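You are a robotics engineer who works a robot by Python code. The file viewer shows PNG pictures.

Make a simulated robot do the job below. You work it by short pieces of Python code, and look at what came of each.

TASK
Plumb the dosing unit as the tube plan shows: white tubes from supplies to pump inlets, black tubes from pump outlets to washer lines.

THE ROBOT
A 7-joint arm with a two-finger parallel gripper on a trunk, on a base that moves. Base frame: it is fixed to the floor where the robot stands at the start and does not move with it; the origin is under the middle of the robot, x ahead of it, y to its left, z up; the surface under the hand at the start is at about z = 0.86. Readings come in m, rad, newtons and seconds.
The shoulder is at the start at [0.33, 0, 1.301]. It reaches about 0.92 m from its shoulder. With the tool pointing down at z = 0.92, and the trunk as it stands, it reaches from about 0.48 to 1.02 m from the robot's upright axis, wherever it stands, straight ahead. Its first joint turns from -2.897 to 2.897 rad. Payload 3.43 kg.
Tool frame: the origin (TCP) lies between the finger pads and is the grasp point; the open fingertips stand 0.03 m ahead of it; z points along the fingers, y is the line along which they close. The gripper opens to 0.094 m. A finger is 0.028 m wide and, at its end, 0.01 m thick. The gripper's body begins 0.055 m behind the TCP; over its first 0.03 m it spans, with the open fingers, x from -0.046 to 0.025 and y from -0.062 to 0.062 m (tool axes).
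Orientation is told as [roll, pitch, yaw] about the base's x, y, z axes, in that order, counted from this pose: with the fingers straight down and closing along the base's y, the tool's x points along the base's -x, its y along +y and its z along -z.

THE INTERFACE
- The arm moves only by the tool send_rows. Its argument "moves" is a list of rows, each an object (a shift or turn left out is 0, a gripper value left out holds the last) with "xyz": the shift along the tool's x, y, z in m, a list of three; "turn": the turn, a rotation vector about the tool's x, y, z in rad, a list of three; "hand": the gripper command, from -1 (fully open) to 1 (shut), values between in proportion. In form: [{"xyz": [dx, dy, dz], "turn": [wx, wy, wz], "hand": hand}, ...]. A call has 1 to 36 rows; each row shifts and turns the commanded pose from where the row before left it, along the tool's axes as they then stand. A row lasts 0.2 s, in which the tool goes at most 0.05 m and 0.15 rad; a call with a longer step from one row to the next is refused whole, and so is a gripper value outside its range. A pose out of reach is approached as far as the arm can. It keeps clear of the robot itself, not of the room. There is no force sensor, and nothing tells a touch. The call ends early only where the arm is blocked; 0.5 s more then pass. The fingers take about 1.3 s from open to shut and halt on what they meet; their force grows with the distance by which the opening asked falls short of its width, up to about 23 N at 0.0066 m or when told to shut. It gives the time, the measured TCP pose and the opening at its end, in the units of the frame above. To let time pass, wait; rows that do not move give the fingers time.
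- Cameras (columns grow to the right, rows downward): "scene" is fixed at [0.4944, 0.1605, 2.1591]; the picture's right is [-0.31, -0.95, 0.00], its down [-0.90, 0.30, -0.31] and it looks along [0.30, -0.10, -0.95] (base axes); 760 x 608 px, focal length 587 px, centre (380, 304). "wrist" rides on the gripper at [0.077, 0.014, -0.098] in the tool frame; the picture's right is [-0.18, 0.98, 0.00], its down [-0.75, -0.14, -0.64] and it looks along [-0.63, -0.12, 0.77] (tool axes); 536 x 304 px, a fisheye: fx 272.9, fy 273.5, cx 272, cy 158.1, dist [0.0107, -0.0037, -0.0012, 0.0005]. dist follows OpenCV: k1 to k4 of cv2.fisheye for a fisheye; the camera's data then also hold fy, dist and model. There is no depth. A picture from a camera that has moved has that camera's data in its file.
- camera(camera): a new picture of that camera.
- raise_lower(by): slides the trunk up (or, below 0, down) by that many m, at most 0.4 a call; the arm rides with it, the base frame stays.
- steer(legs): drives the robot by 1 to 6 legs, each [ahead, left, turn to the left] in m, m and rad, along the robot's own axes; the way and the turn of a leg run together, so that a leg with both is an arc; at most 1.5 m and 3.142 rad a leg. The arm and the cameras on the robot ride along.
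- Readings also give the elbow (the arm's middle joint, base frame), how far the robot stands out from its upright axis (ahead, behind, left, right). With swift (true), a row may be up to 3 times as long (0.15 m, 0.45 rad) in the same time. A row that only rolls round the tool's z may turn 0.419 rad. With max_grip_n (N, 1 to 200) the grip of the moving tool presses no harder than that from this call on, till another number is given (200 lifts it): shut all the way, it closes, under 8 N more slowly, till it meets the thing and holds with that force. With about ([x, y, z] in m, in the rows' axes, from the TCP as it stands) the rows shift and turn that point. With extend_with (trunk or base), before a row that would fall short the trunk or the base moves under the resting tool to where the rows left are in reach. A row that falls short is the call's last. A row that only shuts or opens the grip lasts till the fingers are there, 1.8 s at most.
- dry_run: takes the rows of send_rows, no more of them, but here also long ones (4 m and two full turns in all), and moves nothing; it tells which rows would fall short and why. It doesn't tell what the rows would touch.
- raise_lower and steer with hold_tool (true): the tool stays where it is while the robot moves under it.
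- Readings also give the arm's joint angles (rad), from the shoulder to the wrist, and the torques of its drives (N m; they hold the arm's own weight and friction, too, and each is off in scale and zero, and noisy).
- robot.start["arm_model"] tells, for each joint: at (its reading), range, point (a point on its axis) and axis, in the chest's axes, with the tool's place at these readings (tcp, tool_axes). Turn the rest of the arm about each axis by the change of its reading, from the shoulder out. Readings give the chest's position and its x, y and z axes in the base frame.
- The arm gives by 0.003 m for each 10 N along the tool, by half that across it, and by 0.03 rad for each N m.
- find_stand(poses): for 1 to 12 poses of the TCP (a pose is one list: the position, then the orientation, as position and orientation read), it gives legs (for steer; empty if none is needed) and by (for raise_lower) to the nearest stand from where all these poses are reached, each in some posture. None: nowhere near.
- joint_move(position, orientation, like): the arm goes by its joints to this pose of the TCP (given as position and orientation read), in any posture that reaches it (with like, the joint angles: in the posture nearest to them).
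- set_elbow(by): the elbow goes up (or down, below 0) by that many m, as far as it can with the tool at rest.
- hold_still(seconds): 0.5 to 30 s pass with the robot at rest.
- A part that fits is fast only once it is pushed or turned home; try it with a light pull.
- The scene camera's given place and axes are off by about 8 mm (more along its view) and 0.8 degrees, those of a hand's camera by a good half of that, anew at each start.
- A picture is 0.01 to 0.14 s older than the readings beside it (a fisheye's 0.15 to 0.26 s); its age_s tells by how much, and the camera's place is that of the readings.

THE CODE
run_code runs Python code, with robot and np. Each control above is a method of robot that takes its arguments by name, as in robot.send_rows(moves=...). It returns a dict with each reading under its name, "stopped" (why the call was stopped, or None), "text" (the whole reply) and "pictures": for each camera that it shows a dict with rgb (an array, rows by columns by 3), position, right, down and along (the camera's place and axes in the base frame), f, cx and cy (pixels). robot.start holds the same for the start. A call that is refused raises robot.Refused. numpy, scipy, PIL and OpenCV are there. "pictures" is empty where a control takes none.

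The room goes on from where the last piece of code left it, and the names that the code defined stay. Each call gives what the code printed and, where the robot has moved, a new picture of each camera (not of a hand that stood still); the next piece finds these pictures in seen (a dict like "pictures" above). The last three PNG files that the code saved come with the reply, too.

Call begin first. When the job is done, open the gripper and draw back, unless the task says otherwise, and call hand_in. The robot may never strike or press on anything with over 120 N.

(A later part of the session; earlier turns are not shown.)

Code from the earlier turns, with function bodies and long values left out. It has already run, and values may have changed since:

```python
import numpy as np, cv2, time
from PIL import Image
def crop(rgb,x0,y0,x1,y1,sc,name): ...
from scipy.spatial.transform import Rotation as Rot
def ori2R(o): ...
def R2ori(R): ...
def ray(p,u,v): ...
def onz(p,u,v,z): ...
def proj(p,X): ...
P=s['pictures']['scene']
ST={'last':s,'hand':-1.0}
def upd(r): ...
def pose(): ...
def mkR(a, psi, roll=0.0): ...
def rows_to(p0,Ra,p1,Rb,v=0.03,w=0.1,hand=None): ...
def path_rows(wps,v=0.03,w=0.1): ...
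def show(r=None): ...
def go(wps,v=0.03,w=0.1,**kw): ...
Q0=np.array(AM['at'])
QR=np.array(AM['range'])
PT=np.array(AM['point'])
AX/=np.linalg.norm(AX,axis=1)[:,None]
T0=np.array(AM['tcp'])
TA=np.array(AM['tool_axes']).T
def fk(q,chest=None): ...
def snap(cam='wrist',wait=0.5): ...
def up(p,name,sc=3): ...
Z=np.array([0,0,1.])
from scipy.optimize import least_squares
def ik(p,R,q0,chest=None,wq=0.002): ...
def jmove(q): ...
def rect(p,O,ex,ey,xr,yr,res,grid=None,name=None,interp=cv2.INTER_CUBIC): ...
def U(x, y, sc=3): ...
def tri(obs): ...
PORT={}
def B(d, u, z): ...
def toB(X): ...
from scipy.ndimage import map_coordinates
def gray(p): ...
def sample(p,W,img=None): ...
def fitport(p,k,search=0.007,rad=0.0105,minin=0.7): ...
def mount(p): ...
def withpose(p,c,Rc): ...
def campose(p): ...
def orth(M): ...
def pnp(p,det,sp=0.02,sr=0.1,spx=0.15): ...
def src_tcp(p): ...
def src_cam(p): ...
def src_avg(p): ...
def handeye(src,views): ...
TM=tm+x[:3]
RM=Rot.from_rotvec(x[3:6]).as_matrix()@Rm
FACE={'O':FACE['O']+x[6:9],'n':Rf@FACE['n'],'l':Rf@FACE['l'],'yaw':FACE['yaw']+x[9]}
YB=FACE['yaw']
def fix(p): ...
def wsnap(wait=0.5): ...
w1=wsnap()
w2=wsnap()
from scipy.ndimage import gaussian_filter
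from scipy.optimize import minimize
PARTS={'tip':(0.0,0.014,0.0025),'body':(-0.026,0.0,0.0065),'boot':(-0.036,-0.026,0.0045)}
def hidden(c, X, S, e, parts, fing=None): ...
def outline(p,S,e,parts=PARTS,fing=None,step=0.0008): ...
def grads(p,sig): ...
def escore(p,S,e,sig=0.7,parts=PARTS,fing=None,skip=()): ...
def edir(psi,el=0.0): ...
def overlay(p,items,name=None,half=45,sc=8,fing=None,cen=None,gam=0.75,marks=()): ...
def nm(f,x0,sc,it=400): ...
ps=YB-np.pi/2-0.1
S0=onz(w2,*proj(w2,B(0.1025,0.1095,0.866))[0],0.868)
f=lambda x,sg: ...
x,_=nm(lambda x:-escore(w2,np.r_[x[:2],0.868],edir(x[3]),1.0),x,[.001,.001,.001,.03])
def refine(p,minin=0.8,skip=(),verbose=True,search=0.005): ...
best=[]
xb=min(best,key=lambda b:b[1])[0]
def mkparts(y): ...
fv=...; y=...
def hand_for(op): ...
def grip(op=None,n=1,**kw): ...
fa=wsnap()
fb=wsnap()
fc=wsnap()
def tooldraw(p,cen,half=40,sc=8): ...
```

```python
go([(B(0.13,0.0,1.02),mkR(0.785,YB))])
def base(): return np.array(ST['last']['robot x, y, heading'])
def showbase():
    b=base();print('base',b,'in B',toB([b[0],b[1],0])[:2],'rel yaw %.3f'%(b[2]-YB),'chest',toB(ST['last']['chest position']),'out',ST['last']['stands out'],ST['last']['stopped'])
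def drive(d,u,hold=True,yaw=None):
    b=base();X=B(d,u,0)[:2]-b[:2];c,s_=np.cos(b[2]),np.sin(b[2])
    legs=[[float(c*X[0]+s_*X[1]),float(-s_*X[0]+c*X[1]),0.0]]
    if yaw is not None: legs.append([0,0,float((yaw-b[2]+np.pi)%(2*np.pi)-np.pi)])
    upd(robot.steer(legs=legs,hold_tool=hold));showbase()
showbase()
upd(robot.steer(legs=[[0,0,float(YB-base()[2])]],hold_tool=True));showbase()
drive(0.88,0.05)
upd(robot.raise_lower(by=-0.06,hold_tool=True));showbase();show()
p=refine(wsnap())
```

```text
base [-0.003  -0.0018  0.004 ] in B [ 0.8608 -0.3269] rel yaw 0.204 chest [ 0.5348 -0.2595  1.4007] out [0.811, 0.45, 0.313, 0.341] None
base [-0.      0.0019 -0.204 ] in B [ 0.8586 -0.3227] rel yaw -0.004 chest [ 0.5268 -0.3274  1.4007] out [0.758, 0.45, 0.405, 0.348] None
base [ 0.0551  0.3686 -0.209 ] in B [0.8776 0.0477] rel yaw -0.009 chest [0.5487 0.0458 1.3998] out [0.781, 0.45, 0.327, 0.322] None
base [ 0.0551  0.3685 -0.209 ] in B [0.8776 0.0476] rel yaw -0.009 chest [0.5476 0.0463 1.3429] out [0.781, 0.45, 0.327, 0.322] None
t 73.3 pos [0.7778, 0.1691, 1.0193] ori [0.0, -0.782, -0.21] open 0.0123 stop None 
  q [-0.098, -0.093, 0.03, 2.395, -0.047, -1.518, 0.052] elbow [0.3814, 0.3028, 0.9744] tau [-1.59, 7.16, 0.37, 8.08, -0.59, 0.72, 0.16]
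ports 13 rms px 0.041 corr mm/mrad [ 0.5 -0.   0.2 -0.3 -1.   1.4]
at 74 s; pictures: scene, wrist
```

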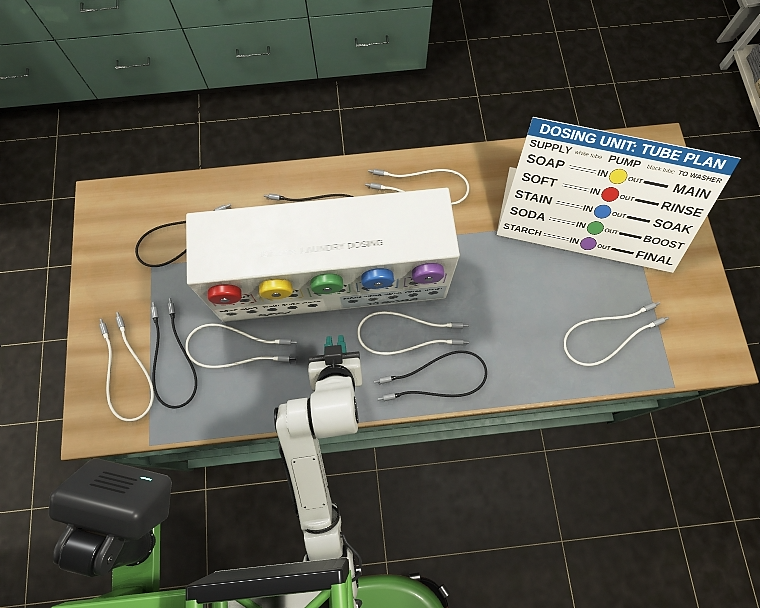

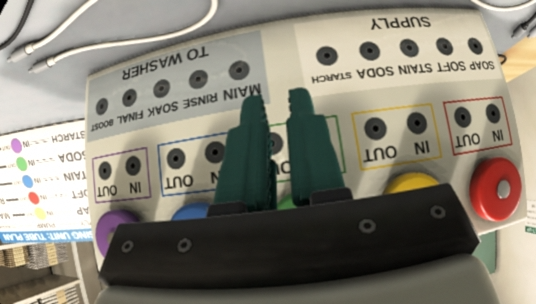

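```python
go([(B(0.08,0.0,0.96),mkR(0.785,YB))])
Rn=mkR(0.785,YB);GP=np.array([0.014-0.0257,0,0.03+0.0257]) # about where a held tip ends
def bvec(d,u,z): return -d*FACE['n']+u*FACE['l']+z*Z
def rel(dv,n=1,rot=None,**kw):
    p,R=pose();row={'xyz':(R.T@dv/n).tolist()}
    if rot is not None: row['turn']=(R.T@np.array(rot)/n).tolist()
    return upd(robot.send_rows(moves=[row]*n,**kw))
def rep():
    p=refine(wsnap(),verbose=False);print((toB(p['t2']+p['R2']@GP)*1000).round(1),(toB(p['tcp']+p['R']@GP)*1000).round(1),(Rot.from_matrix(p['R2']@Rn.T).as_rotvec()*1000).round(1),ST['last']['time_s'])
rep()
for dv in [(0,0,0),(0,1,0),(0,1,0),(0,1,0),(0,-1,0),(0,-1,0),(0,-1,0),(0,0,1),(0,0,1),(0,0,-1),(0,0,-1),(-5,0,0),(-5,0,0),(5,0,0)]:
    rel(bvec(*dv)/1000);print(dv,end=' ');rep()
```

```text
[ 31.7   0.5 928.3] [ 31.9   0.7 928.1] [-1.7 -3.6  1. ] 75.5
(0, 0, 0) [ 31.8   0.6 928.3] [ 31.9   0.7 928.1] [-1.6 -3.6  1. ] 76.3
(0, 1, 0) [ 31.5   2.  928.1] [ 31.4   2.2 927.5] [-1.7 -3.6  1. ] 77.4
(0, 1, 0) [ 31.2   3.  928.8] [ 31.2   2.2 929.1] [-1.6 -3.2  1. ] 78.5
(0, 1, 0) [ 32.1   3.2 929.6] [ 31.7   3.4 929. ] [-1.5 -3.3  1. ] 79.5
(0, -1, 0) [ 31.9   2.2 928.8] [ 31.7   2.7 928.6] [-1.6 -3.4  1. ] 80.5
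(0, -1, 0) [ 31.9   2.2 928.9] [ 31.7   2.7 928.6] [-1.6 -3.3  0.9] 81.3
(0, -1, 0) [ 31.8   0.8 929.5] [ 31.7   0.6 928.1] [-1.7 -3.7  1. ] 82.4
(0, 0, 1) [ 32.7   1.  930.1] [ 32.3   1.  929.6] [-1.6 -3.3  0.9] 83.4
(0, 0, 1) [ 32.5   1.  930.8] [ 32.4   1.  930.3] [-1.6 -3.4  1. ] 84.3
(0, 0, -1) [ 32.2   1.1 930.1] [ 31.7   1.5 929.4] [-1.7 -3.8  1. ] 85.2
(0, 0, -1) [ 32.1   1.1 928.7] [ 32.8   0.8 928.5] [-1.6 -3.7  1. ] 86.2
(-5, 0, 0) [ 27.4   0.7 928.1] [ 27.7   0.8 927.4] [-1.6 -3.2  1. ] 87.3
(-5, 0, 0) [ 22.3   0.1 928.8] [ 22.1  -0.4 928.3] [-1.7 -3.5  0.9] 88.2
(5, 0, 0) [ 26.2   0.6 928.4] [ 25.8   0.7 928.5] [-1.7 -3.5  1.2] 89.2
at 89 s; pictures: scene, wrist
```

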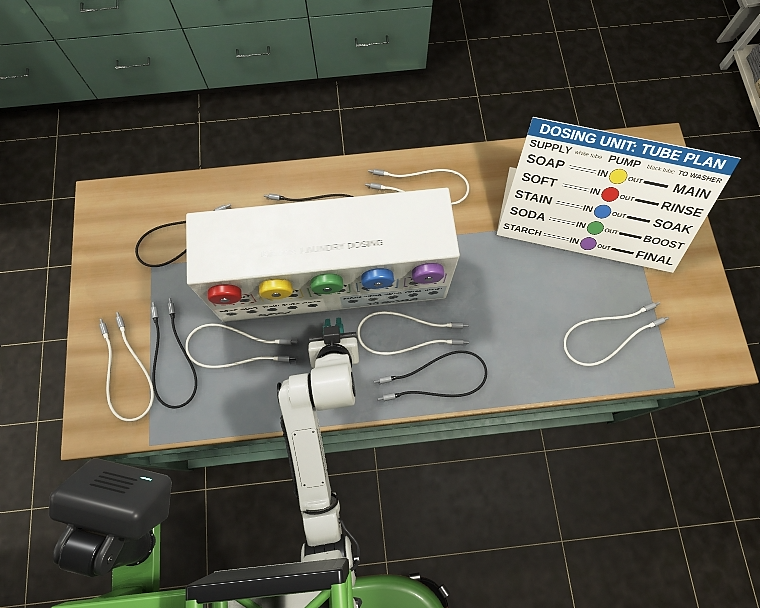

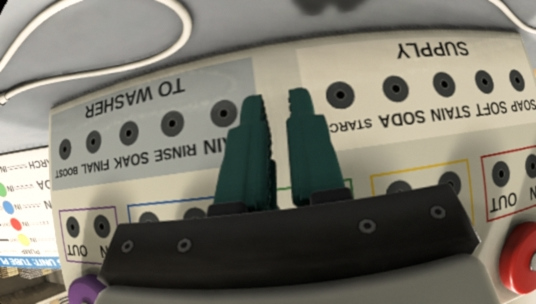

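```python
MAT=0.8604;PZ=0.8668;A45=np.pi/4
def hand_pts(op=0.03):
    L=[]
    for sg in (1,-1):
        for x in (-0.014,0.014): L+=[([x,sg*(op/2+0.01),0.03],0,'fing'),([x,sg*(op/2+0.018),0.0],0,'fing2')]
        for x in (-0.025,0.025):
            for z in (-0.055,-0.108): L.append(([x,sg*0.062,z],0,'body'))
        for z in (-0.06,-0.097): L.append(([-0.046,sg*0.022,z],0,'motor'))
    L+=[([0.084,0.012,-0.11],0.02,'cam'),([0,0,-0.135],0.04,'flange'),([0,0,-0.205],0.052,'wrist')]
    return np.array([l[0] for l in L]),np.array([l[1] for l in L]),[l[2] for l in L]
def boxd(X,lo,hi):
    d=np.maximum(np.array(lo)-X,X-np.array(hi));return np.linalg.norm(np.maximum(d,0),axis=1)+np.minimum(d.max(1),0)
PL0=np.array([0.975,-0.2943,0]);PL1=np.array([0.7563,-0.6537,0]);ple=(PL1-PL0)/np.linalg.norm(PL1-PL0);pln=np.cross(Z,ple)
def clear(q,chest=None,op=0.03):
    p,R,pts,axs=fk(q,chest);H,rr,names=hand_pts(op);X=p+H@R.T
    el=pts[3];fa=axs[4];wf=pts[4]+fa*((pts[5]-pts[4])@fa)
    A=[el]+[pts[4]+(wf-pts[4])*t for t in (0,.25,.5,.75,1)]+[(el+pts[1])/2]
    X=np.vstack([X,A]);rr=np.r_[rr,0.07,0.05,0.05,0.048,0.045,0.052,0.06];names=names+['elbow']+['fore']*5+['upper']
    Xb=toB(X)
    Xp=np.stack([(X-PL0)@ple,(X-PL0)@pln,X[:,2]],1)
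    out={}
    for nm_,d in (('table',boxd(Xb,(-0.43,-0.95,0),(0.255,0.60,MAT))),('box',boxd(Xb,(-0.15,-0.262,0),(0,0.262,1.125))),('pump',boxd(Xb,(0,-0.235,1.04),(0.032,0.235,1.11))),('plan',boxd(Xp,(-0.01,-0.005,0),(0.43,0.16,1.14)))):
        d=d-rr
        if nm_=='table': d=np.where([n.startswith('fing') for n in names],d+0.05,d)
        i=np.argmin(d);out[nm_]=(d[i],names[i])
    return out
def ikstep(p,R,q,chest=None):
    q=np.array(q,float)
    for _ in range(25):
        pp,RR,pts,axs=fk(q,chest);e=np.r_[p-pp,0.3*Rot.from_matrix(R@RR.T).as_rotvec()]
        if np.linalg.norm(e)<2e-4: break
        J=np.vstack([np.cross(axs,pp-pts).T,0.3*axs.T])
        mid=QR.mean(1);hw=(QR[:,1]-QR[:,0])/2;Wi=np.diag(np.clip(1.02-((q-mid)/hw)**4,0.02,1))
        dq=Wi@J.T@np.linalg.solve(J@Wi@J.T+1e-4*np.eye(6),e);dq*=min(1,0.2/np.abs(dq).max())
        q=np.clip(q+dq,QR[:,0],QR[:,1])
    return q,np.linalg.norm(e)
def check(wps,verbose=True,start=None,chest=None):
    (p,R),q=(pose(),ST['last']['joint angles']) if start is None else (fk(start,chest)[:2],start)
    worst={};emax=0
    for p1,R1 in wps:
        p1=np.array(p1);rv=Rot.from_matrix(R.T@R1).as_rotvec();n=int(max(1,np.linalg.norm(p1-p)/0.02,np.linalg.norm(rv)/0.08))
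        for i in range(1,n+1):
            q,e=ikstep(p+(p1-p)*i/n,R@Rot.from_rotvec(rv*i/n).as_matrix(),q,chest);emax=max(emax,e)
            for k,v in clear(q,chest).items():
                if k not in worst or v[0]<worst[k][0]: worst[k]=v
        p,R=p1,R1
    if verbose: print('check:',{k:(int(v[0]*1000),v[1]) for k,v in worst.items()},'err %.4f'%emax,'q',q.round(2))
    return min(v[0] for v in worst.values()),emax,q
def sgo(wps,v=0.035,w=0.12,margin=0.004,**kw):
    m,e,q=check(wps)
    if m<margin: raise RuntimeError('too close')
    rows=path_rows(wps,v,w)
    d=robot.dry_run(moves=rows[:36])
    if 'every row' not in d['text']: raise RuntimeError(d['text'])
    r=go(wps,v,w,**kw)
    if r['stopped']: raise RuntimeError(r['stopped'])
    p,R=pose();err=np.linalg.norm(p-wps[-1][0])
    if err>0.006: raise RuntimeError('short by %.3f'%err)
    return r
CORN=np.array([0.014,0,0.03])
def pickpose(S,psi,a=A45,s_=0.0225,h=0.0058,up_=0.0,el=0.0):
    R=mkR(a+el,psi);e=edir(psi,el);nz=np.cross(e,np.cross(Z,e));nz/=np.linalg.norm(nz)
    C=np.array(S)-s_*e-h*nz+up_*Z
    return C-R@CORN,R
S=xb[:3].copy();psi=xb[3]
grip(0.032)
hov=pickpose(S,psi,up_=0.05)
sgo([(B(0.13,0.05,0.99),mkR(A45,YB)),(B(0.13,0.10,0.97),mkR(A45,(YB+psi)/2)),hov]);show()
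p=wsnap();overlay(p,[(S,edir(psi))],'a.png',half=50,sc=6);
```

```text
check: {'table': (80, 'cam'), 'box': (23, 'body'), 'pump': (3, 'body'), 'plan': (445, 'body')} err 0.0002 q [-0.9   0.54  0.56  1.22 -1.03 -2.01  1.86]
Traceback (most recent call last):
  File "code25", line 69, in <module>
    sgo([(B(0.13,0.05,0.99),mkR(A45,YB)),(B(0.13,0.10,0.97),mkR(A45,(YB+psi)/2)),hov]);show()
    ~~~^^^^^^^^^^^^^^^^^^^^^^^^^^^^^^^^^^^^^^^^^^^^^^^^^^^^^^^^^^^^^^^^^^^^^^^^^^^^^^^
  File "code25", line 52, in sgo
    if m<margin: raise RuntimeError('too close')
                 ^^^^^^^^^^^^^^^^^^^^^^^^^^^^^^^
RuntimeError: too close
at 90 s; pictures: scene, wrist
```

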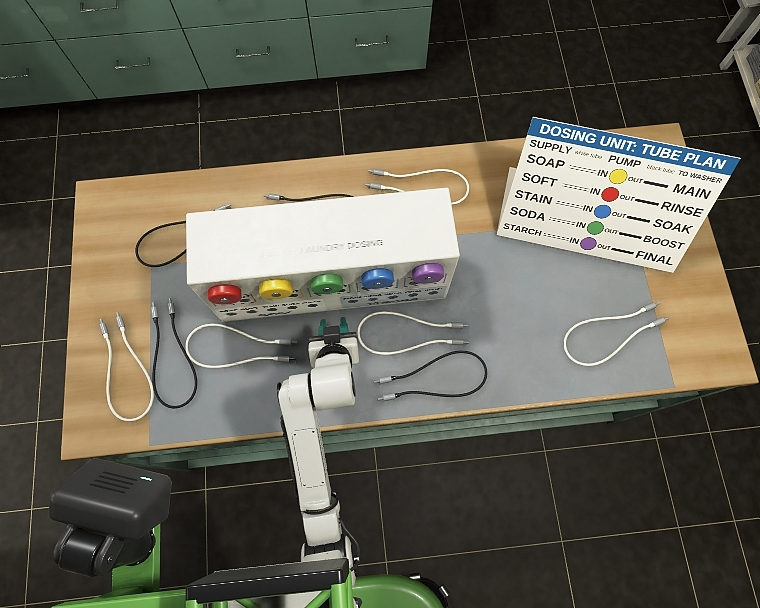

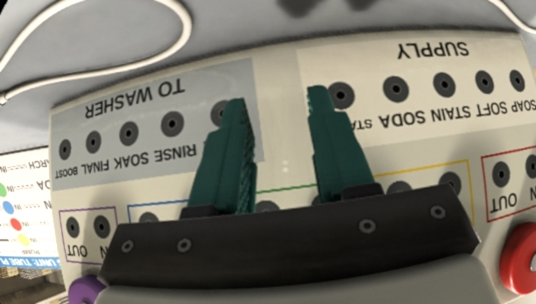

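```python
KK=np.array([[[0,-a[2],a[1]],[a[2],0,-a[0]],[-a[1],a[0],0]] for a in AX]);KK2=KK@KK;I3=np.eye(3)
def fk(q,chest=None):
    R=I3;t=np.zeros(3);pts=np.zeros((7,3));axs=np.zeros((7,3));dq=np.asarray(q)-Q0
    Rs=I3+np.sin(dq)[:,None,None]*KK+(1-np.cos(dq))[:,None,None]*KK2
    for i in range(7):
        pts[i]=R@PT[i]+t;axs[i]=R@AX[i];Rn_=R@Rs[i];t=pts[i]-Rn_@PT[i];R=Rn_
    if chest is None: chest=(np.array(ST['last']['chest position']),np.array(ST['last']['chest axes']).T)
    c,C=chest
    return c+C@(R@T0+t),C@R@TA,pts@C.T+c,axs@C.T
def chest_at(d,u,z,yaw=None):
    yaw=YB if yaw is None else yaw
    return B(d,u,z)+0.33*edir(yaw),Rot.from_euler('z',yaw).as_matrix()
QN=np.array([0,0.4,0,1.5,0,-1.1,0.])
def stand_score(poses,ch,q0=QN):
    q=np.array(q0);worst=9;cl=9;Qs=[]
    for p,R in poses:
        for _ in range(3):
            q,e=ikstep(np.array(p),R,q,ch)
            if e<1e-3: break
        if e>2e-3: return -1,0,Qs
        m=np.minimum(q-QR[:,0],QR[:,1]-q);m[3]=min(q[3]-0.45,QR[3,1]-q[3]);worst=min(worst,m.min());Qs.append(q)
        cl=min(cl,min(v[0] for k,v in clear(q,ch).items() if v[1] in('elbow','fore','upper','wrist')) if any(v[1] in('elbow','fore','upper','wrist') for v in clear(q,ch).values()) else 9)
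    return worst,cl,Qs
def scan(poses,ds=(0.8,0.88,0.96),us=np.arange(-0.5,0.61,0.1),zs=(1.26,1.34,1.41),top=6,yaw=None):
    res=[]
    for d in ds:
        for u in us:
            for z in zs:
                w,cl,Qs=stand_score(poses,chest_at(d,u,z,yaw))
                if w>0: res.append((min(w,cl*10),w,cl,d,u,z))
    res.sort(reverse=True)
    for r in res[:top]: print(np.round(r,2))
    return res
print([toB(onz(P,u,v,z)) for (u,v,z) in [(400,575,0.3),(400,575,0.2),(440,590,0.15)]])
def inspose(k,gap=0.0,a=A45):
    return pickpose(B(gap,*PORT[k]),YB,a)
t0=time.time()
scan([inspose('SOAP',0.06),inspose('SOAP'),inspose('STAIN'),pickpose(S,psi,up_=0.03),pickpose(S,psi)]);print(time.time()-t0)
```

```text
[array([ 0.6281, -0.101 ,  0.3   ]), array([ 0.6401, -0.1027,  0.2   ]), array([ 0.7028, -0.2216,  0.15  ])]
[0.18 0.2  0.02 0.96 0.6  1.26]
[0.18 0.26 0.02 0.96 0.5  1.34]
[0.18 0.44 0.02 0.88 0.6  1.34]
[0.18 0.26 0.02 0.96 0.3  1.41]
[0.18 0.55 0.02 0.8  0.6  1.41]
[0.18 0.47 0.02 0.88 0.5  1.41]
3.924121856689453
at 90 s; pictures: none, as the robot has not moved
```

```python
def trunk(z,hold=True):
    dz=z-ST['last']['chest position'][2]
    if abs(dz)>0.01: upd(robot.raise_lower(by=float(dz),hold_tool=hold))
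sgo([(B(0.12,0.16,0.97),mkR(A45,YB))])
trunk(1.39);drive(0.88,0.42);show()
hov=pickpose(S,psi,up_=0.022)
sgo([(B(0.13,0.14,0.95),mkR(A45,(YB+psi)/2)),(hov[0]+0.02*Z-0.02*FACE['n'],hov[1]),hov]);show()
p=wsnap();overlay(p,[(S,edir(psi))],'a.png',half=50,sc=6);
```

```text
check: {'table': (97, 'cam'), 'box': (48, 'fing'), 'pump': (57, 'motor'), 'plan': (446, 'body')} err 0.0000 q [-0.32 -0.09 -0.25  2.15 -0.41 -1.37  0.49]
base [ 0.1234  0.7397 -0.196 ] in B [0.8846 0.4249] rel yaw 0.004 chest [0.5518 0.4241 1.3878] out [0.792, 0.45, 0.326, 0.338] None
t 101.5 pos [0.8217, 0.3363, 0.971] ori [0.002, -0.78, -0.19] open 0.0314 stop None 
  q [0.152, 0.072, 0.445, 1.995, 0.394, -1.398, -0.55] elbow [0.4998, 0.6373, 1.0218] tau [-1.71, 10.71, -0.18, 9.44, -0.18, 0.49, 0.1]
check: {'table': (52, 'cam'), 'box': (23, 'body'), 'pump': (17, 'wrist'), 'plan': (566, 'fing')} err 0.0000 q [-0.03  0.37  0.33  1.2  -0.9  -1.46  1.48]
t 105.3 pos [0.8368, 0.3097, 0.9134] ori [0.002, -0.787, -1.914] open 0.0314 stop None 
  q [-0.021, 0.368, 0.314, 1.208, -0.892, -1.471, 1.491] elbow [0.6124, 0.6314, 1.0553] tau [-1.9, 16.24, -1.29, 9.18, -1.21, -0.14, 0.06]
at 106 s; pictures: scene, wrist, a.png
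```

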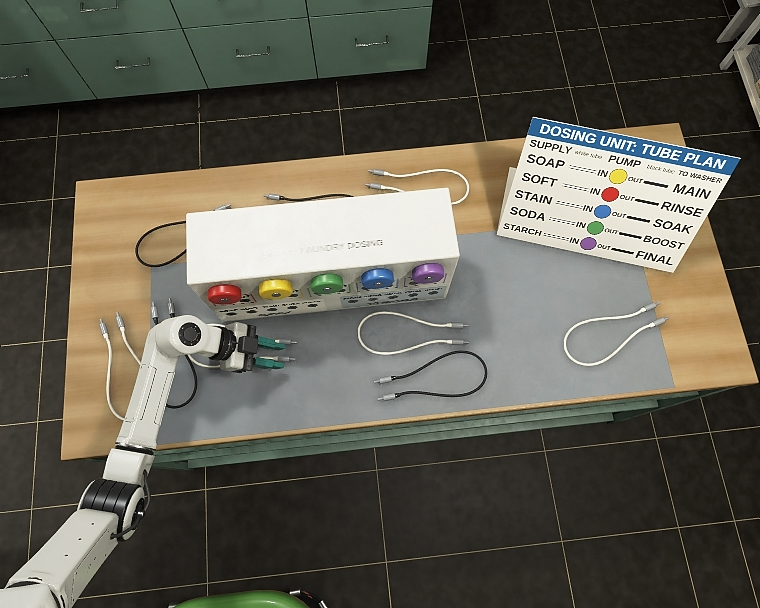

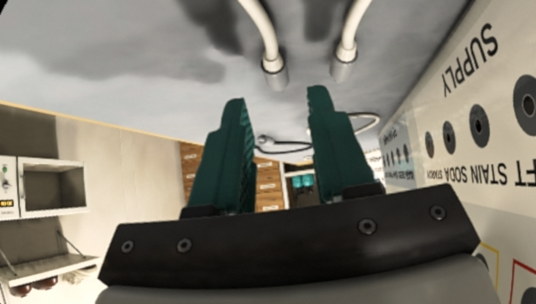

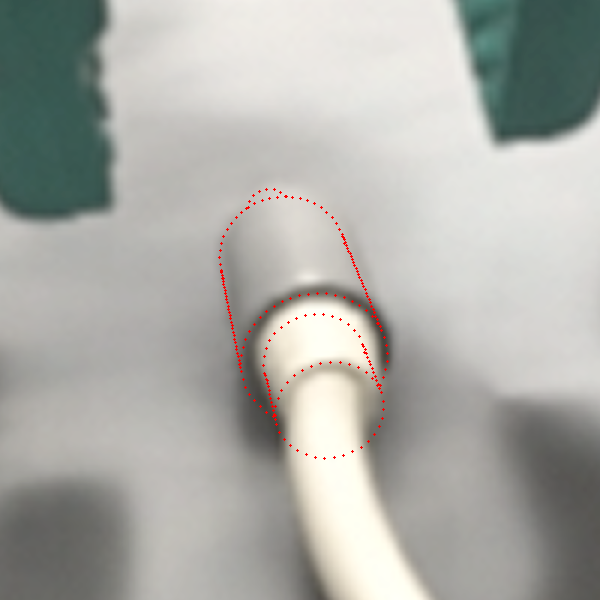

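```python
def nudge(p1,R1=None,v=0.01):
    p,R=pose()
    if R1 is None: return rel(np.array(p1)-p,n=int(max(1,np.ceil(np.linalg.norm(np.array(p1)-p)/v))))
    return go([(p1,R1)],v=v,w=0.05)
pp,Rp=pickpose(S,psi)
nudge(pp+0.004*Z);pa=wsnap()
print('corner',pa['tcp']+pa['R']@CORN-S, (pa['tcp']-pp)*1000)
rel(pp-pa['tcp']);pb=wsnap();print('corner',pb['tcp']+pb['R']@CORN,(pb['tcp']-pp)*1000)
grip(None,n=2);pc=wsnap();show()
Image.fromarray(np.hstack([overlay(p,[(S,edir(psi))],half=40,sc=6) for p in (pb,pc)])).save('a.png')
```

```text
corner [ 0.0081  0.0212 -0.0008] [ 0.4644 -0.0015  5.0651]
corner [0.8345 0.2962 0.862 ] [ 0.078  -0.7093  1.0164]
t 110.1 pos [0.8372, 0.3071, 0.8919] ori [0.003, -0.783, -1.913] open 0.0121 stop None 
  q [-0.009, 0.374, 0.311, 1.134, -0.897, -1.422, 1.536] elbow [0.6101, 0.6345, 1.0568] tau [-1.56, 16.89, -1.27, 8.94, -1.31, -0.11, 0.13]
at 110 s; pictures: scene, wrist, a.png
```

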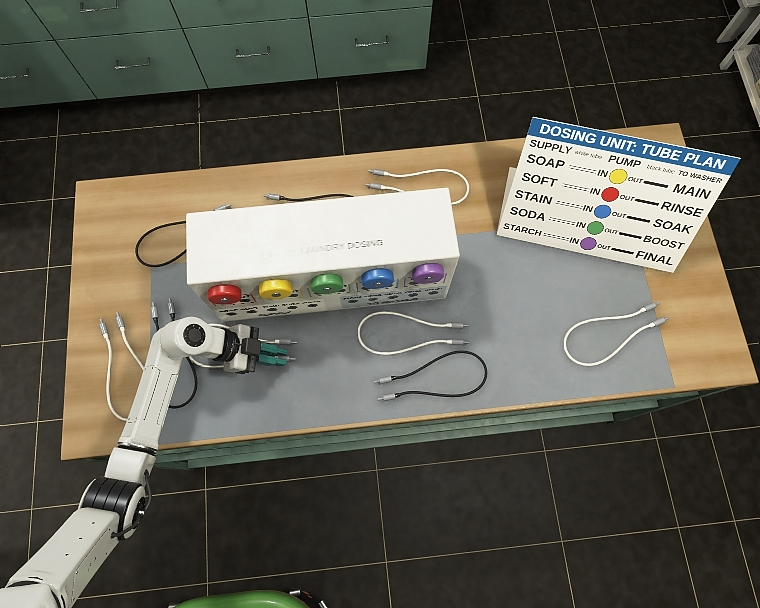

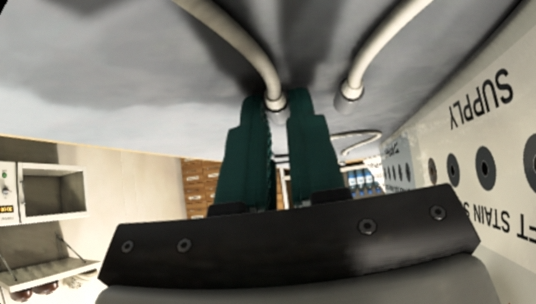

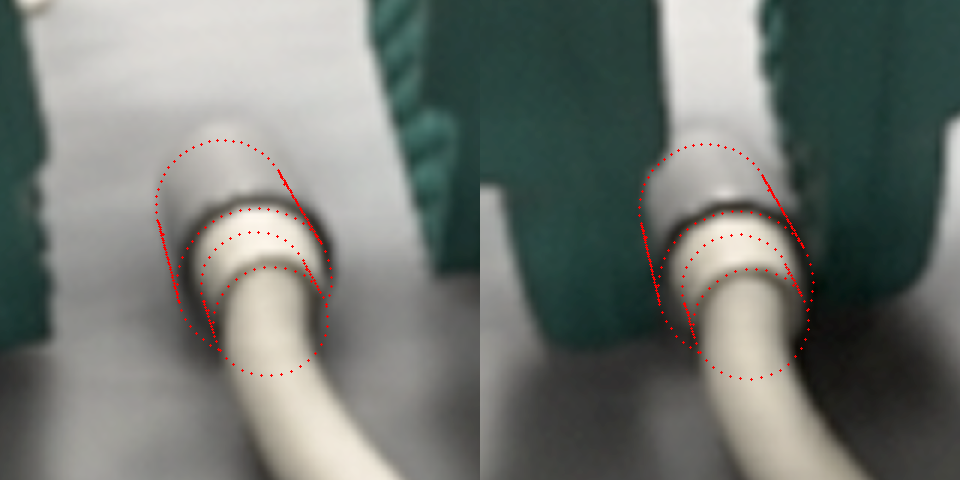

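```python
PIN={'S':pc['R'].T@(S-pc['tcp']),'e':pc['R'].T@edir(psi)};print(PIN)
p,R=pose()
sgo([(p+0.02*Z,R),(B(0.14,0.15,0.96),mkR(A45,(YB+psi)/2)),(B(0.10,0.2,0.985),mkR(A45,YB))],v=0.02,w=0.08);show()
pd=refine(wsnap())
def held(p): 
    t,R=p.get('t2',p['tcp']),p.get('R2',p['R']);return t+R@PIN['S'],R@PIN['e']
Image.fromarray(np.hstack([overlay(pd,[held(pd)],half=30,sc=10),overlay(pd,[],cen=proj(pd,held(pd)[0]-0.01*held(pd)[1])[0],half=30,sc=10)])).save('a.png')
```

```text
{'S': array([-0.0054,  0.0004,  0.0411]), 'e': array([-0.7084, -0.0004,  0.7058])}
check: {'table': (50, 'cam'), 'box': (24, 'body'), 'pump': (17, 'wrist'), 'plan': (566, 'fing')} err 0.0000 q [ 0.1   0.07  0.39  2.02  0.32 -1.38 -0.44]
t 115.1 pos [0.8475, 0.3623, 0.9851] ori [-0.006, -0.782, -0.201] open 0.0122 stop None 
  q [0.106, 0.072, 0.377, 2.019, 0.312, -1.377, -0.436] elbow [0.504, 0.6417, 1.019] tau [-1.19, 11.06, 0.12, 9.09, -0.26, 0.53, 0.13]
ports 12 rms px 0.038 corr mm/mrad [ 0.3  0.2  0.5 -0.4  0.7 -0.3]
at 116 s; pictures: scene, wrist, a.png
```

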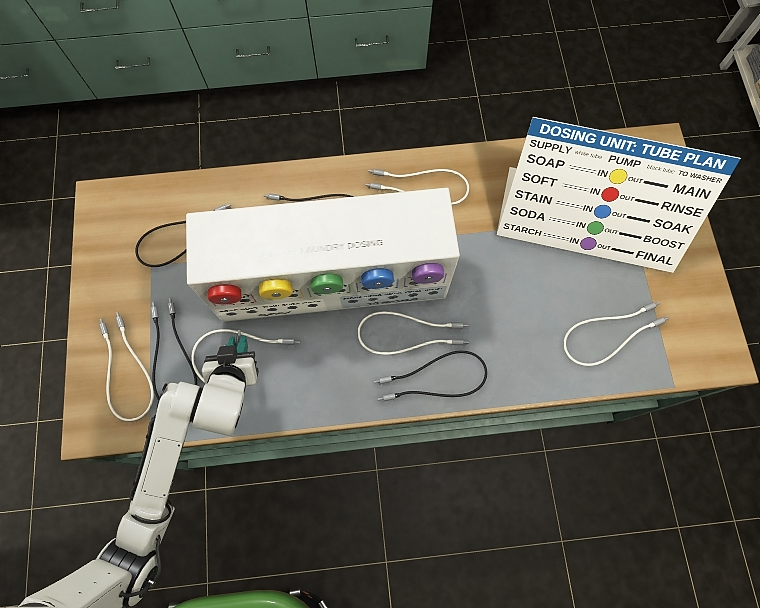

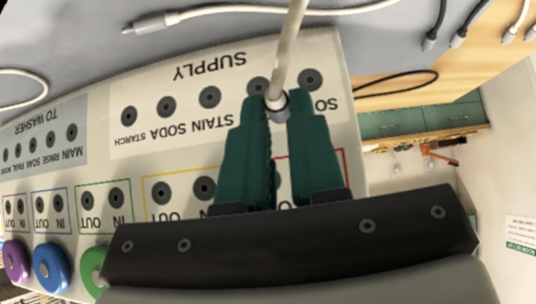

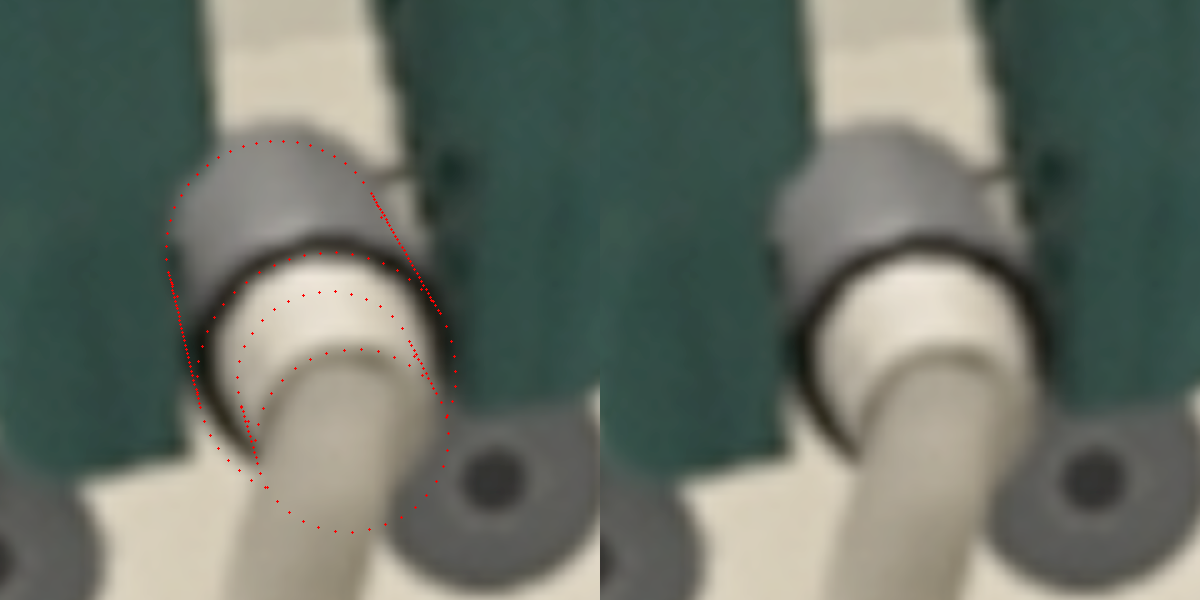

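```python
PARTS={'tip':(0.0,0.014,0.0025,0.0025),'body':(-0.026,0.0,0.0066,0.0066),'boot':(-0.036,-0.026,0.0042,0.0055)}
_hidden=hidden
def outline(p,S,e,parts=None,fing=None,step=0.0008):
    parts=parts or PARTS
    c=np.array(p['position']);v=c-S;va=v@e;w=v-va*e;dist=np.linalg.norm(w);w/=dist;sd=np.cross(e,w)
    X=[];T=[];K=[]
    for nm_,(s0,s1,r0,r1) in parts.items():
        k=(r1-r0)/(s1-s0);ph=np.arccos(np.clip((r0+k*(va-s0))/dist,-1,1))
        ss=np.linspace(s0+0.0007,s1-0.0007,int((s1-s0)/step));rr=r0+k*(ss-s0)
        for sg in (1,-1):
            dr=np.cos(ph)*w+sg*np.sin(ph)*sd
            X.append(S+ss[:,None]*e+rr[:,None]*dr);T.append(np.tile(e+k*dr,(len(ss),1)));K+=[nm_+('L' if sg>0 else 'R')]*len(ss)
        for s_,r,tag in ((s0,r0,'0'),(s1,r1,'1')):
            an=np.linspace(-np.pi,np.pi,int(2*np.pi*r/step),endpoint=False)
            if nm_=='boot' and va<-0.05 and -va>1.2*dist: an=an[np.abs(an)<(1.2 if tag=='0' else 1.9)]
            if nm_=='body' and tag=='0' and va<-0.05 and -va>1.2*dist: an=an[np.abs(an)<1.9]
            X.append(S+s_*e+r*(np.cos(an)[:,None]*w+np.sin(an)[:,None]*sd));T.append(-np.sin(an)[:,None]*w+np.cos(an)[:,None]*sd);K+=[nm_+tag]*len(an)
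    X=np.vstack(X);T=np.vstack(T);K=np.array(K);vis=~_hidden(c,X,S,e,{k:(v[0],v[1],min(v[2:])) for k,v in parts.items()},fing)
    uv=proj(p,X);t=proj(p,X+T*1e-4)-uv;wl=np.linalg.norm(t,axis=1);t/=wl[:,None]+1e-12
    return uv,np.stack([-t[:,1],t[:,0]],1),wl*step/1e-4*vis,K
def escore(p,S,e,sig=0.7,parts=None,fing=None,skip=()):
    uv,n,w,K=outline(p,S,e,parts,fing);m=w>0
    for k in skip: m&=K!=k
    uv,n,w=uv[m],n[m],w[m];g=0
    for gx,gy in grads(p,sig):
        g=g+(map_coordinates(gx,uv.T[::-1],order=1)*n[:,0]+map_coordinates(gy,uv.T[::-1],order=1)*n[:,1])**2
    return (w*(g/3+0.05)**0.3).sum()/max(w.sum(),1)
def tR(p): return p.get('t2',p['tcp']),p.get('R2',p['R'])
E0=np.array([-1,0,1])/np.sqrt(2);N0=np.array([-1,0,-1])/np.sqrt(2);Y0=np.array([0,1.,0])
def pin_from(x,base):
    # x: lateral, vertical (at body middle), pitch, yaw
    e=base['e']+x[2]*N0+x[3]*Y0;e/=np.linalg.norm(e)
    m=base['S']-0.02*base['e']+x[0]*Y0+x[1]*N0
    return {'S':m+0.02*e,'e':e}
def hscore(p,pin,sig=0.6,parts=None):
    o=p.setdefault('loc',withpose({k:p[k] for k in('rgb','f','fy','cx','cy','dist','model')},TM,RM))
    return escore(o,pin['S'],pin['e'],sig,parts,fing=(np.zeros(3),np.eye(3),p['open']+0.0015))
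def mkparts(y): return {'tip':PARTS['tip'],'body':(-0.026,0,y[0],y[0]),'boot':(-0.036,-0.026,y[1],y[2])}
for p in (pd,pc):
    y,fv=nm(lambda y:-hscore(p,pin_from(y[:4],PIN),0.5,mkparts(y[4:])),[0,0.0005,0,0,0.0066,0.0042,0.0055],[.0004,.0004,.02,.02,.0003,.0003,.0003],it=900);print(y*1000,fv)
PARTS_try=mkparts(y[4:])
```

```text
[ 0.0344  0.9524  0.2186 -0.0457  6.6208  4.2074  5.2195] -4.476723604418044
[ 0.1207  0.9672 -1.4527 -1.697   6.6267  3.9877  5.3476] -4.1987608888048635
at 116 s; pictures: none, as the robot has not moved
```

```python
PARTS['boot']=(-0.036,-0.026,0.0042,0.0053)
def fithand(p,base=None,verbose=True):
    base=base or PIN;best=None
    cands=[]
    for a in (-0.002,-0.001,0,0.001,0.002,0.003):
        for b in (-0.16,-0.08,0,0.08,0.16):
            cands.append((hscore(p,pin_from([0,a,b,0],base),1.0),a,b))
    cands.sort(reverse=True)
    for _,a,b in cands[:3]:
        y,fv=nm(lambda y:-hscore(p,pin_from(y,base),0.55)+(y[3]/0.15)**2+(y[0]/0.005)**2,[0,a,b,0],[.0004,.0004,.02,.02],it=250)
        if best is None or fv<best[1]: best=(y,fv)
    if verbose: print('in hand: dy %.2f dn %.2f mm pitch %.1f yaw %.1f deg score %.2f'%(best[0][0]*1e3,best[0][1]*1e3,np.degrees(best[0][2]),np.degrees(best[0][3]),-best[1]))
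    return pin_from(best[0],base)
PIN=fithand(pd);print(PIN)
sc=snap('scene',0)
pl=np.array([onz(sc,u,v,0.863) for u,v in [(447,326),(430,323),(412,317),(395,313),(380,313),(367,318),(360,327),(359,338),(365,348),(377,353),(392,353),(410,348),(430,343),(446,342)]])
print('free length',np.linalg.norm(np.diff(pl,axis=0),axis=1).sum())
print('table corners',[toB(onz(sc,u,v,0.859))[:2] for u,v in [(61,459),(76,182),(679,124),(758,384)]], 'plug',toB(onz(sc,*[290,342],0.867)))
def gpose(G,a,psi=None):
    R=mkR(a,YB if psi is None else psi);return np.array(G)-R@np.array([0.0099,0,0.0259]),R
scan([gpose(B(0.16,0.34,1.37),1.2),gpose(B(0.16,0.2,1.2),1.0),gpose(B(0.16,0.05,1.0),A45),inspose('STARCH')],ds=(0.9,1.0,1.1),us=np.arange(-0.2,0.61,0.1));
```

```text
in hand: dy 0.04 dn 0.98 mm pitch 0.2 yaw -0.1 deg score 4.62
{'S': array([-0.0062,  0.0005,  0.0404]), 'e': array([-0.7113, -0.002 ,  0.7029])}
free length 0.4601228799306147
table corners [array([0.2509, 0.6019]), array([-0.424 ,  0.5991]), array([-0.4137, -0.9446]), array([ 0.268 , -0.9339])] plug [0.0521 0.0952 0.867 ]
[ 0.42  0.42  0.3   1.1  -0.1   1.34]
[ 0.4   0.4   0.29  1.   -0.2   1.41]
[0.38 0.38 0.28 1.1  0.   1.34]
[0.36 0.36 0.32 1.1  0.1  1.41]
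[0.33 0.33 0.33 1.1  0.   1.41]
[ 0.32  0.32  0.28  1.   -0.1   1.41]
at 116 s; pictures: none, as the robot has not moved
```

```python
trunk(1.41);drive(1.02,-0.02);show()
sgo([gpose(B(0.16,0.24,1.05),0.85),gpose(B(0.16,0.26,1.2),1.05),gpose(B(0.16,0.33,1.40),1.25)],v=0.025,w=0.08);upd(robot.hold_still(seconds=2));show()
```

```text
base [-0.0657  0.3874 -0.209 ] in B [0.9997 0.042 ] rel yaw -0.009 chest [0.6709 0.0412 1.4086] out [0.932, 0.45, 0.329, 0.307] stopped in leg 1: the robot was blocked (the scanner: something stands in the base's way); the commanded pose is now the measured one
t 128.2 pos [0.8476, 0.354, 0.9847] ori [-0.005, -0.779, -0.208] open 0.0121 stop stopped in leg 1: the robot was blocked (the scanner: something stands in the base's way); the commanded pose is now the measured one 
  q [-0.408, 0.248, -0.094, 1.583, -0.367, -1.148, 0.543] elbow [0.3811, 0.349, 1.0601] tau [-1.44, 16.15, 0.2, 9.56, -1.08, 0.51, 0.11]
check: {'table': (136, 'cam'), 'box': (79, 'fing'), 'pump': (69, 'fing'), 'plan': (616, 'body')} err 0.0000 q [-0.67  0.79 -0.27  1.96 -0.71 -1.74  0.43]
t 135.1 pos [0.7925, 0.5082, 1.4166] ori [-0.008, -1.251, -0.201] open 0.0121 stop None 
  q [-0.665, 0.792, -0.293, 1.965, -0.717, -1.752, 0.445] elbow [0.5109, 0.4596, 1.1734] tau [-1.5, 20.74, 1.23, 5.27, -0.47, 0.88, 0.09]
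at 135 s; pictures: scene, wrist
```

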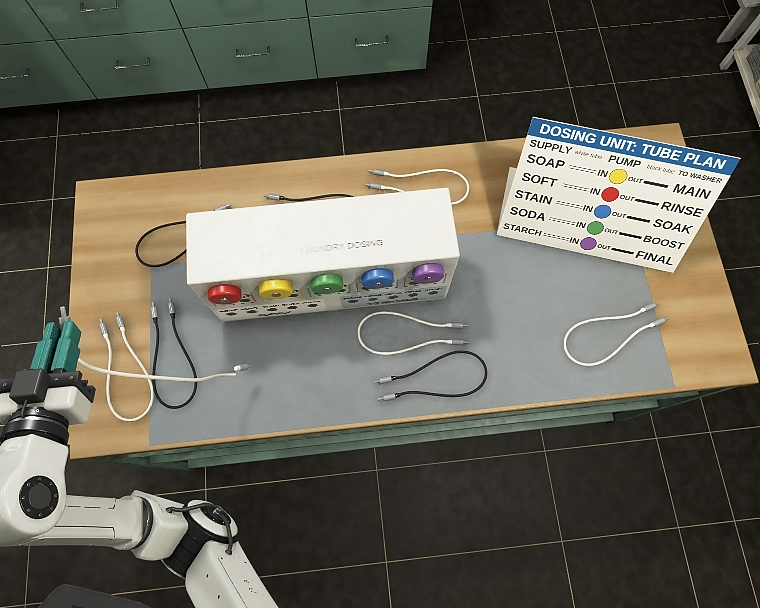

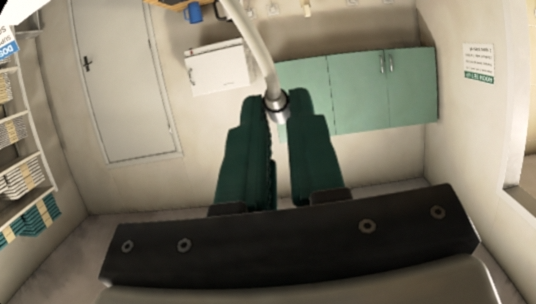

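```python
_drive=drive
def drive(*a,**k):
    _drive(*a,**k)
    if ST['last']['stopped']: raise RuntimeError(ST['last']['stopped'])
s1=snap('scene',1.0)
sgo([gpose(B(0.16,0.0,1.40),1.25)],v=0.025,w=0.08);upd(robot.hold_still(seconds=3))
s2=snap('scene',0)
Image.fromarray(np.vstack([cv2.resize(s1['rgb'][290:430,30:430],None,fx=3,fy=3,interpolation=cv2.INTER_CUBIC),cv2.resize(s2['rgb'][270:410,200:600],None,fx=3,fy=3,interpolation=cv2.INTER_CUBIC)])).save('a.png')
```

```text
check: {'table': (262, 'elbow'), 'box': (312, 'fing'), 'pump': (299, 'elbow'), 'plan': (555, 'fing')} err 0.0000 q [-0.22  0.74  0.14  2.46 -0.14 -1.93 -0.11]
at 148 s; pictures: scene, wrist, a.png
```

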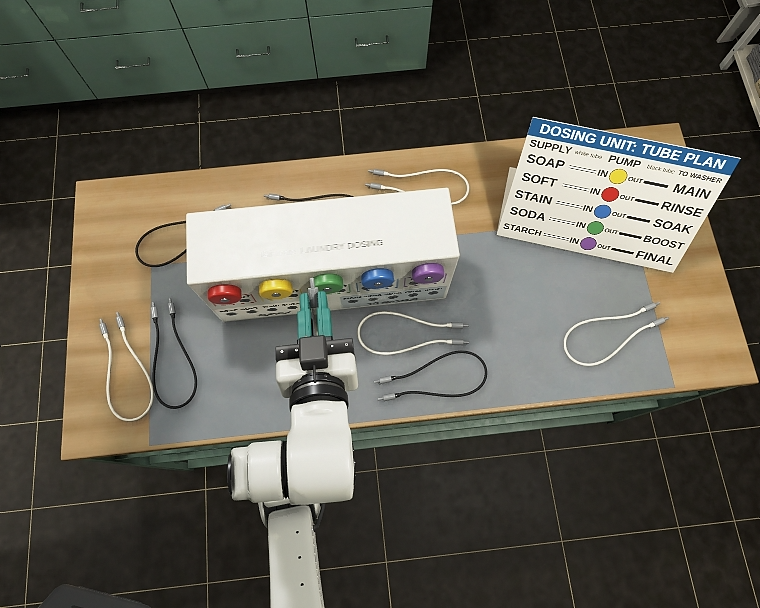

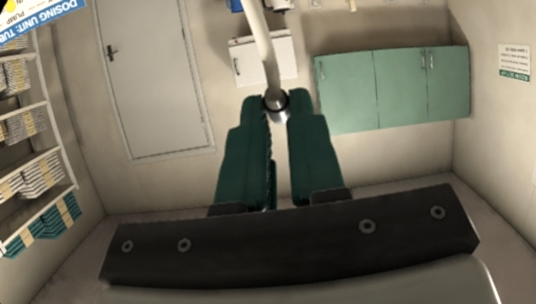

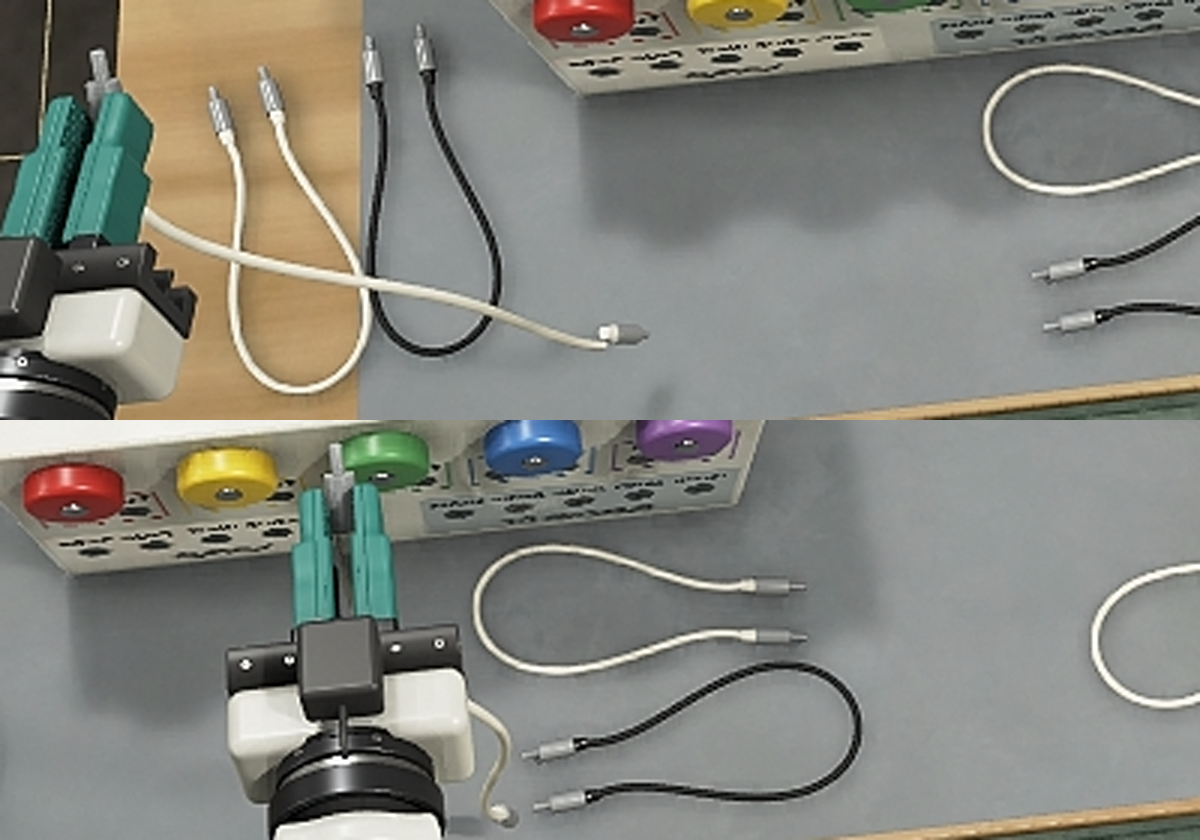

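```python
SOFF=np.array([0.008,0.008,0])
def sB(u,v,z=PZ): return toB(onz(P,u,v,z))+SOFF
print(sB(238,401,0.92),sB(368,402,0.92))
sgo([gpose(B(0.13,0.40,1.39),1.25)],v=0.02,w=0.08);upd(robot.hold_still(seconds=4))
s1=snap('scene',0)
sgo([gpose(B(0.13,0.39,1.33),1.2),gpose(B(0.14,0.30,1.27),1.1)],v=0.012,w=0.08);s2=snap('scene',1)
Image.fromarray(np.vstack([cv2.resize(s_['rgb'][290:450,0:400],None,fx=2.5,fy=2.5,interpolation=cv2.INTER_CUBIC) for s_ in (s1,s2)])).save('a.png')
```

```text
[0.1898 0.2142 0.92  ] [ 0.2238 -0.0576  0.92  ]
check: {'table': (260, 'elbow'), 'box': (295, 'fing'), 'pump': (297, 'fing'), 'plan': (566, 'fing')} err 0.0000 q [-0.69  0.86 -0.34  1.71 -0.7  -1.65  0.61]
check: {'table': (275, 'elbow'), 'box': (196, 'fing'), 'pump': (191, 'fing'), 'plan': (752, 'fing')} err 0.0000 q [-0.62  0.55 -0.22  1.98 -0.62 -1.63  0.5 ]
at 166 s; pictures: scene, wrist, a.png
```

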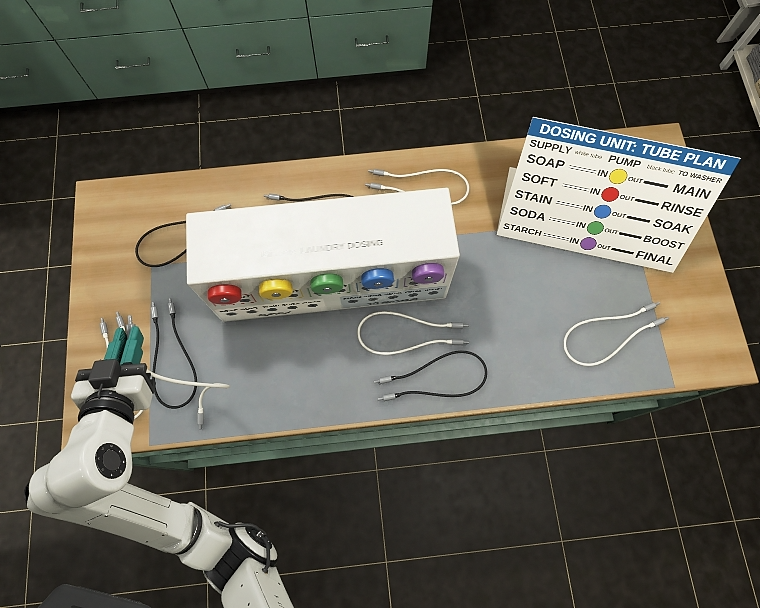

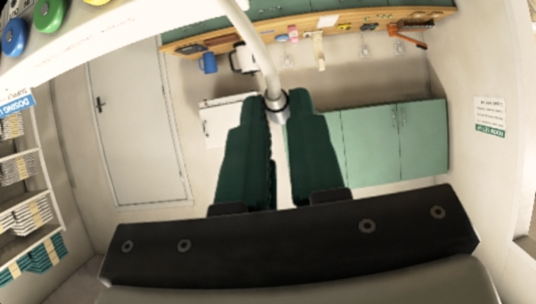

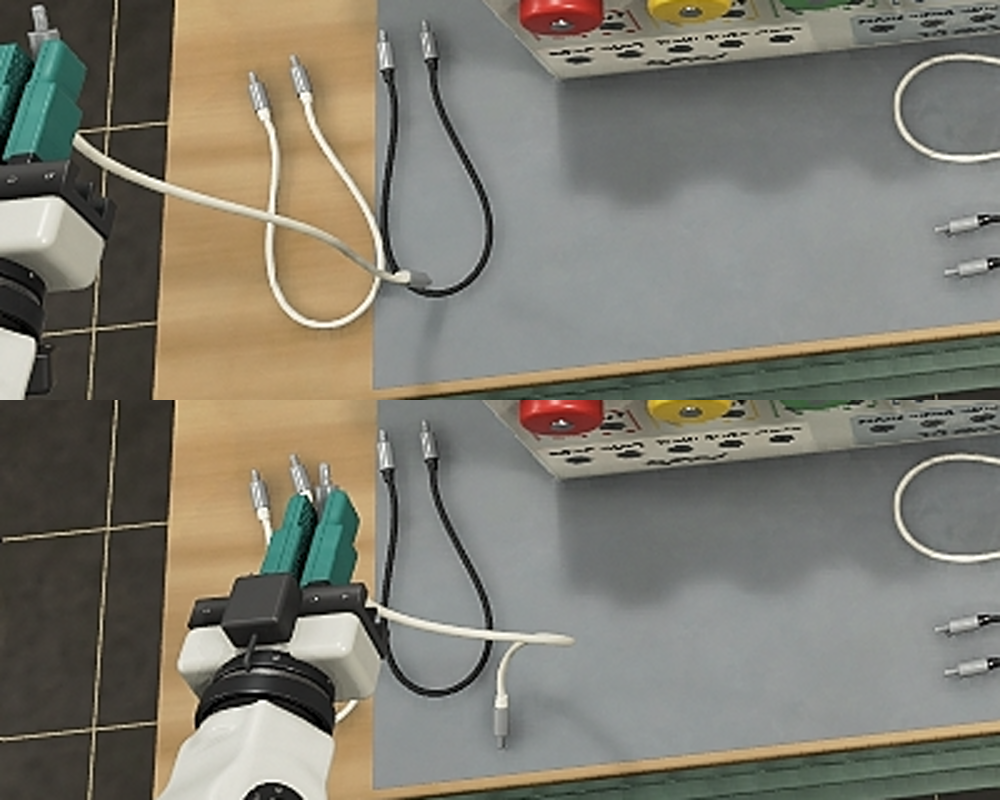

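```python
sgo([gpose(B(0.14,0.12,1.19),1.0),gpose(B(0.14,-0.02,1.08),0.9)],v=0.02,w=0.08);s1=snap('scene',0.5)
sgo([gpose(B(0.12,-0.02,0.98),A45),gpose(B(0.075,0.045,0.92),A45)],v=0.02,w=0.08);show()
pd=refine(wsnap());PIN=fithand(pd)
Image.fromarray(np.hstack([overlay(pd,[held(pd)],half=40,sc=6),cv2.resize(s1['rgb'][290:450,150:450],None,fx=3,fy=3,interpolation=cv2.INTER_CUBIC)])).save('a.png')
```

```text
check: {'table': (228, 'cam'), 'box': (121, 'fing'), 'pump': (89, 'fing'), 'plan': (456, 'fing')} err 0.0000 q [-0.14  0.13  0.14  2.16 -0.01 -1.38 -0.01]
check: {'table': (83, 'cam'), 'box': (55, 'fing'), 'pump': (67, 'motor'), 'plan': (443, 'fing')} err 0.0000 q [-0.23  0.19  0.08  1.58 -0.13 -1.    0.16]
t 173.4 pos [0.8291, 0.2088, 0.9451] ori [-0.003, -0.783, -0.199] open 0.0121 stop None 
  q [-0.225, 0.188, 0.072, 1.592, -0.138, -1.005, 0.169] elbow [0.361, 0.3199, 1.0489] tau [-1.68, 14.96, -0.17, 9.66, -0.8, 0.72, 0.14]
ports 11 rms px 0.020 corr mm/mrad [-0.2  0.1  0.9  0.4  0.1 -0.4]
in hand: dy 0.05 dn 0.34 mm pitch 1.6 yaw 0.5 deg score 3.97
at 174 s; pictures: scene, wrist, a.png
```

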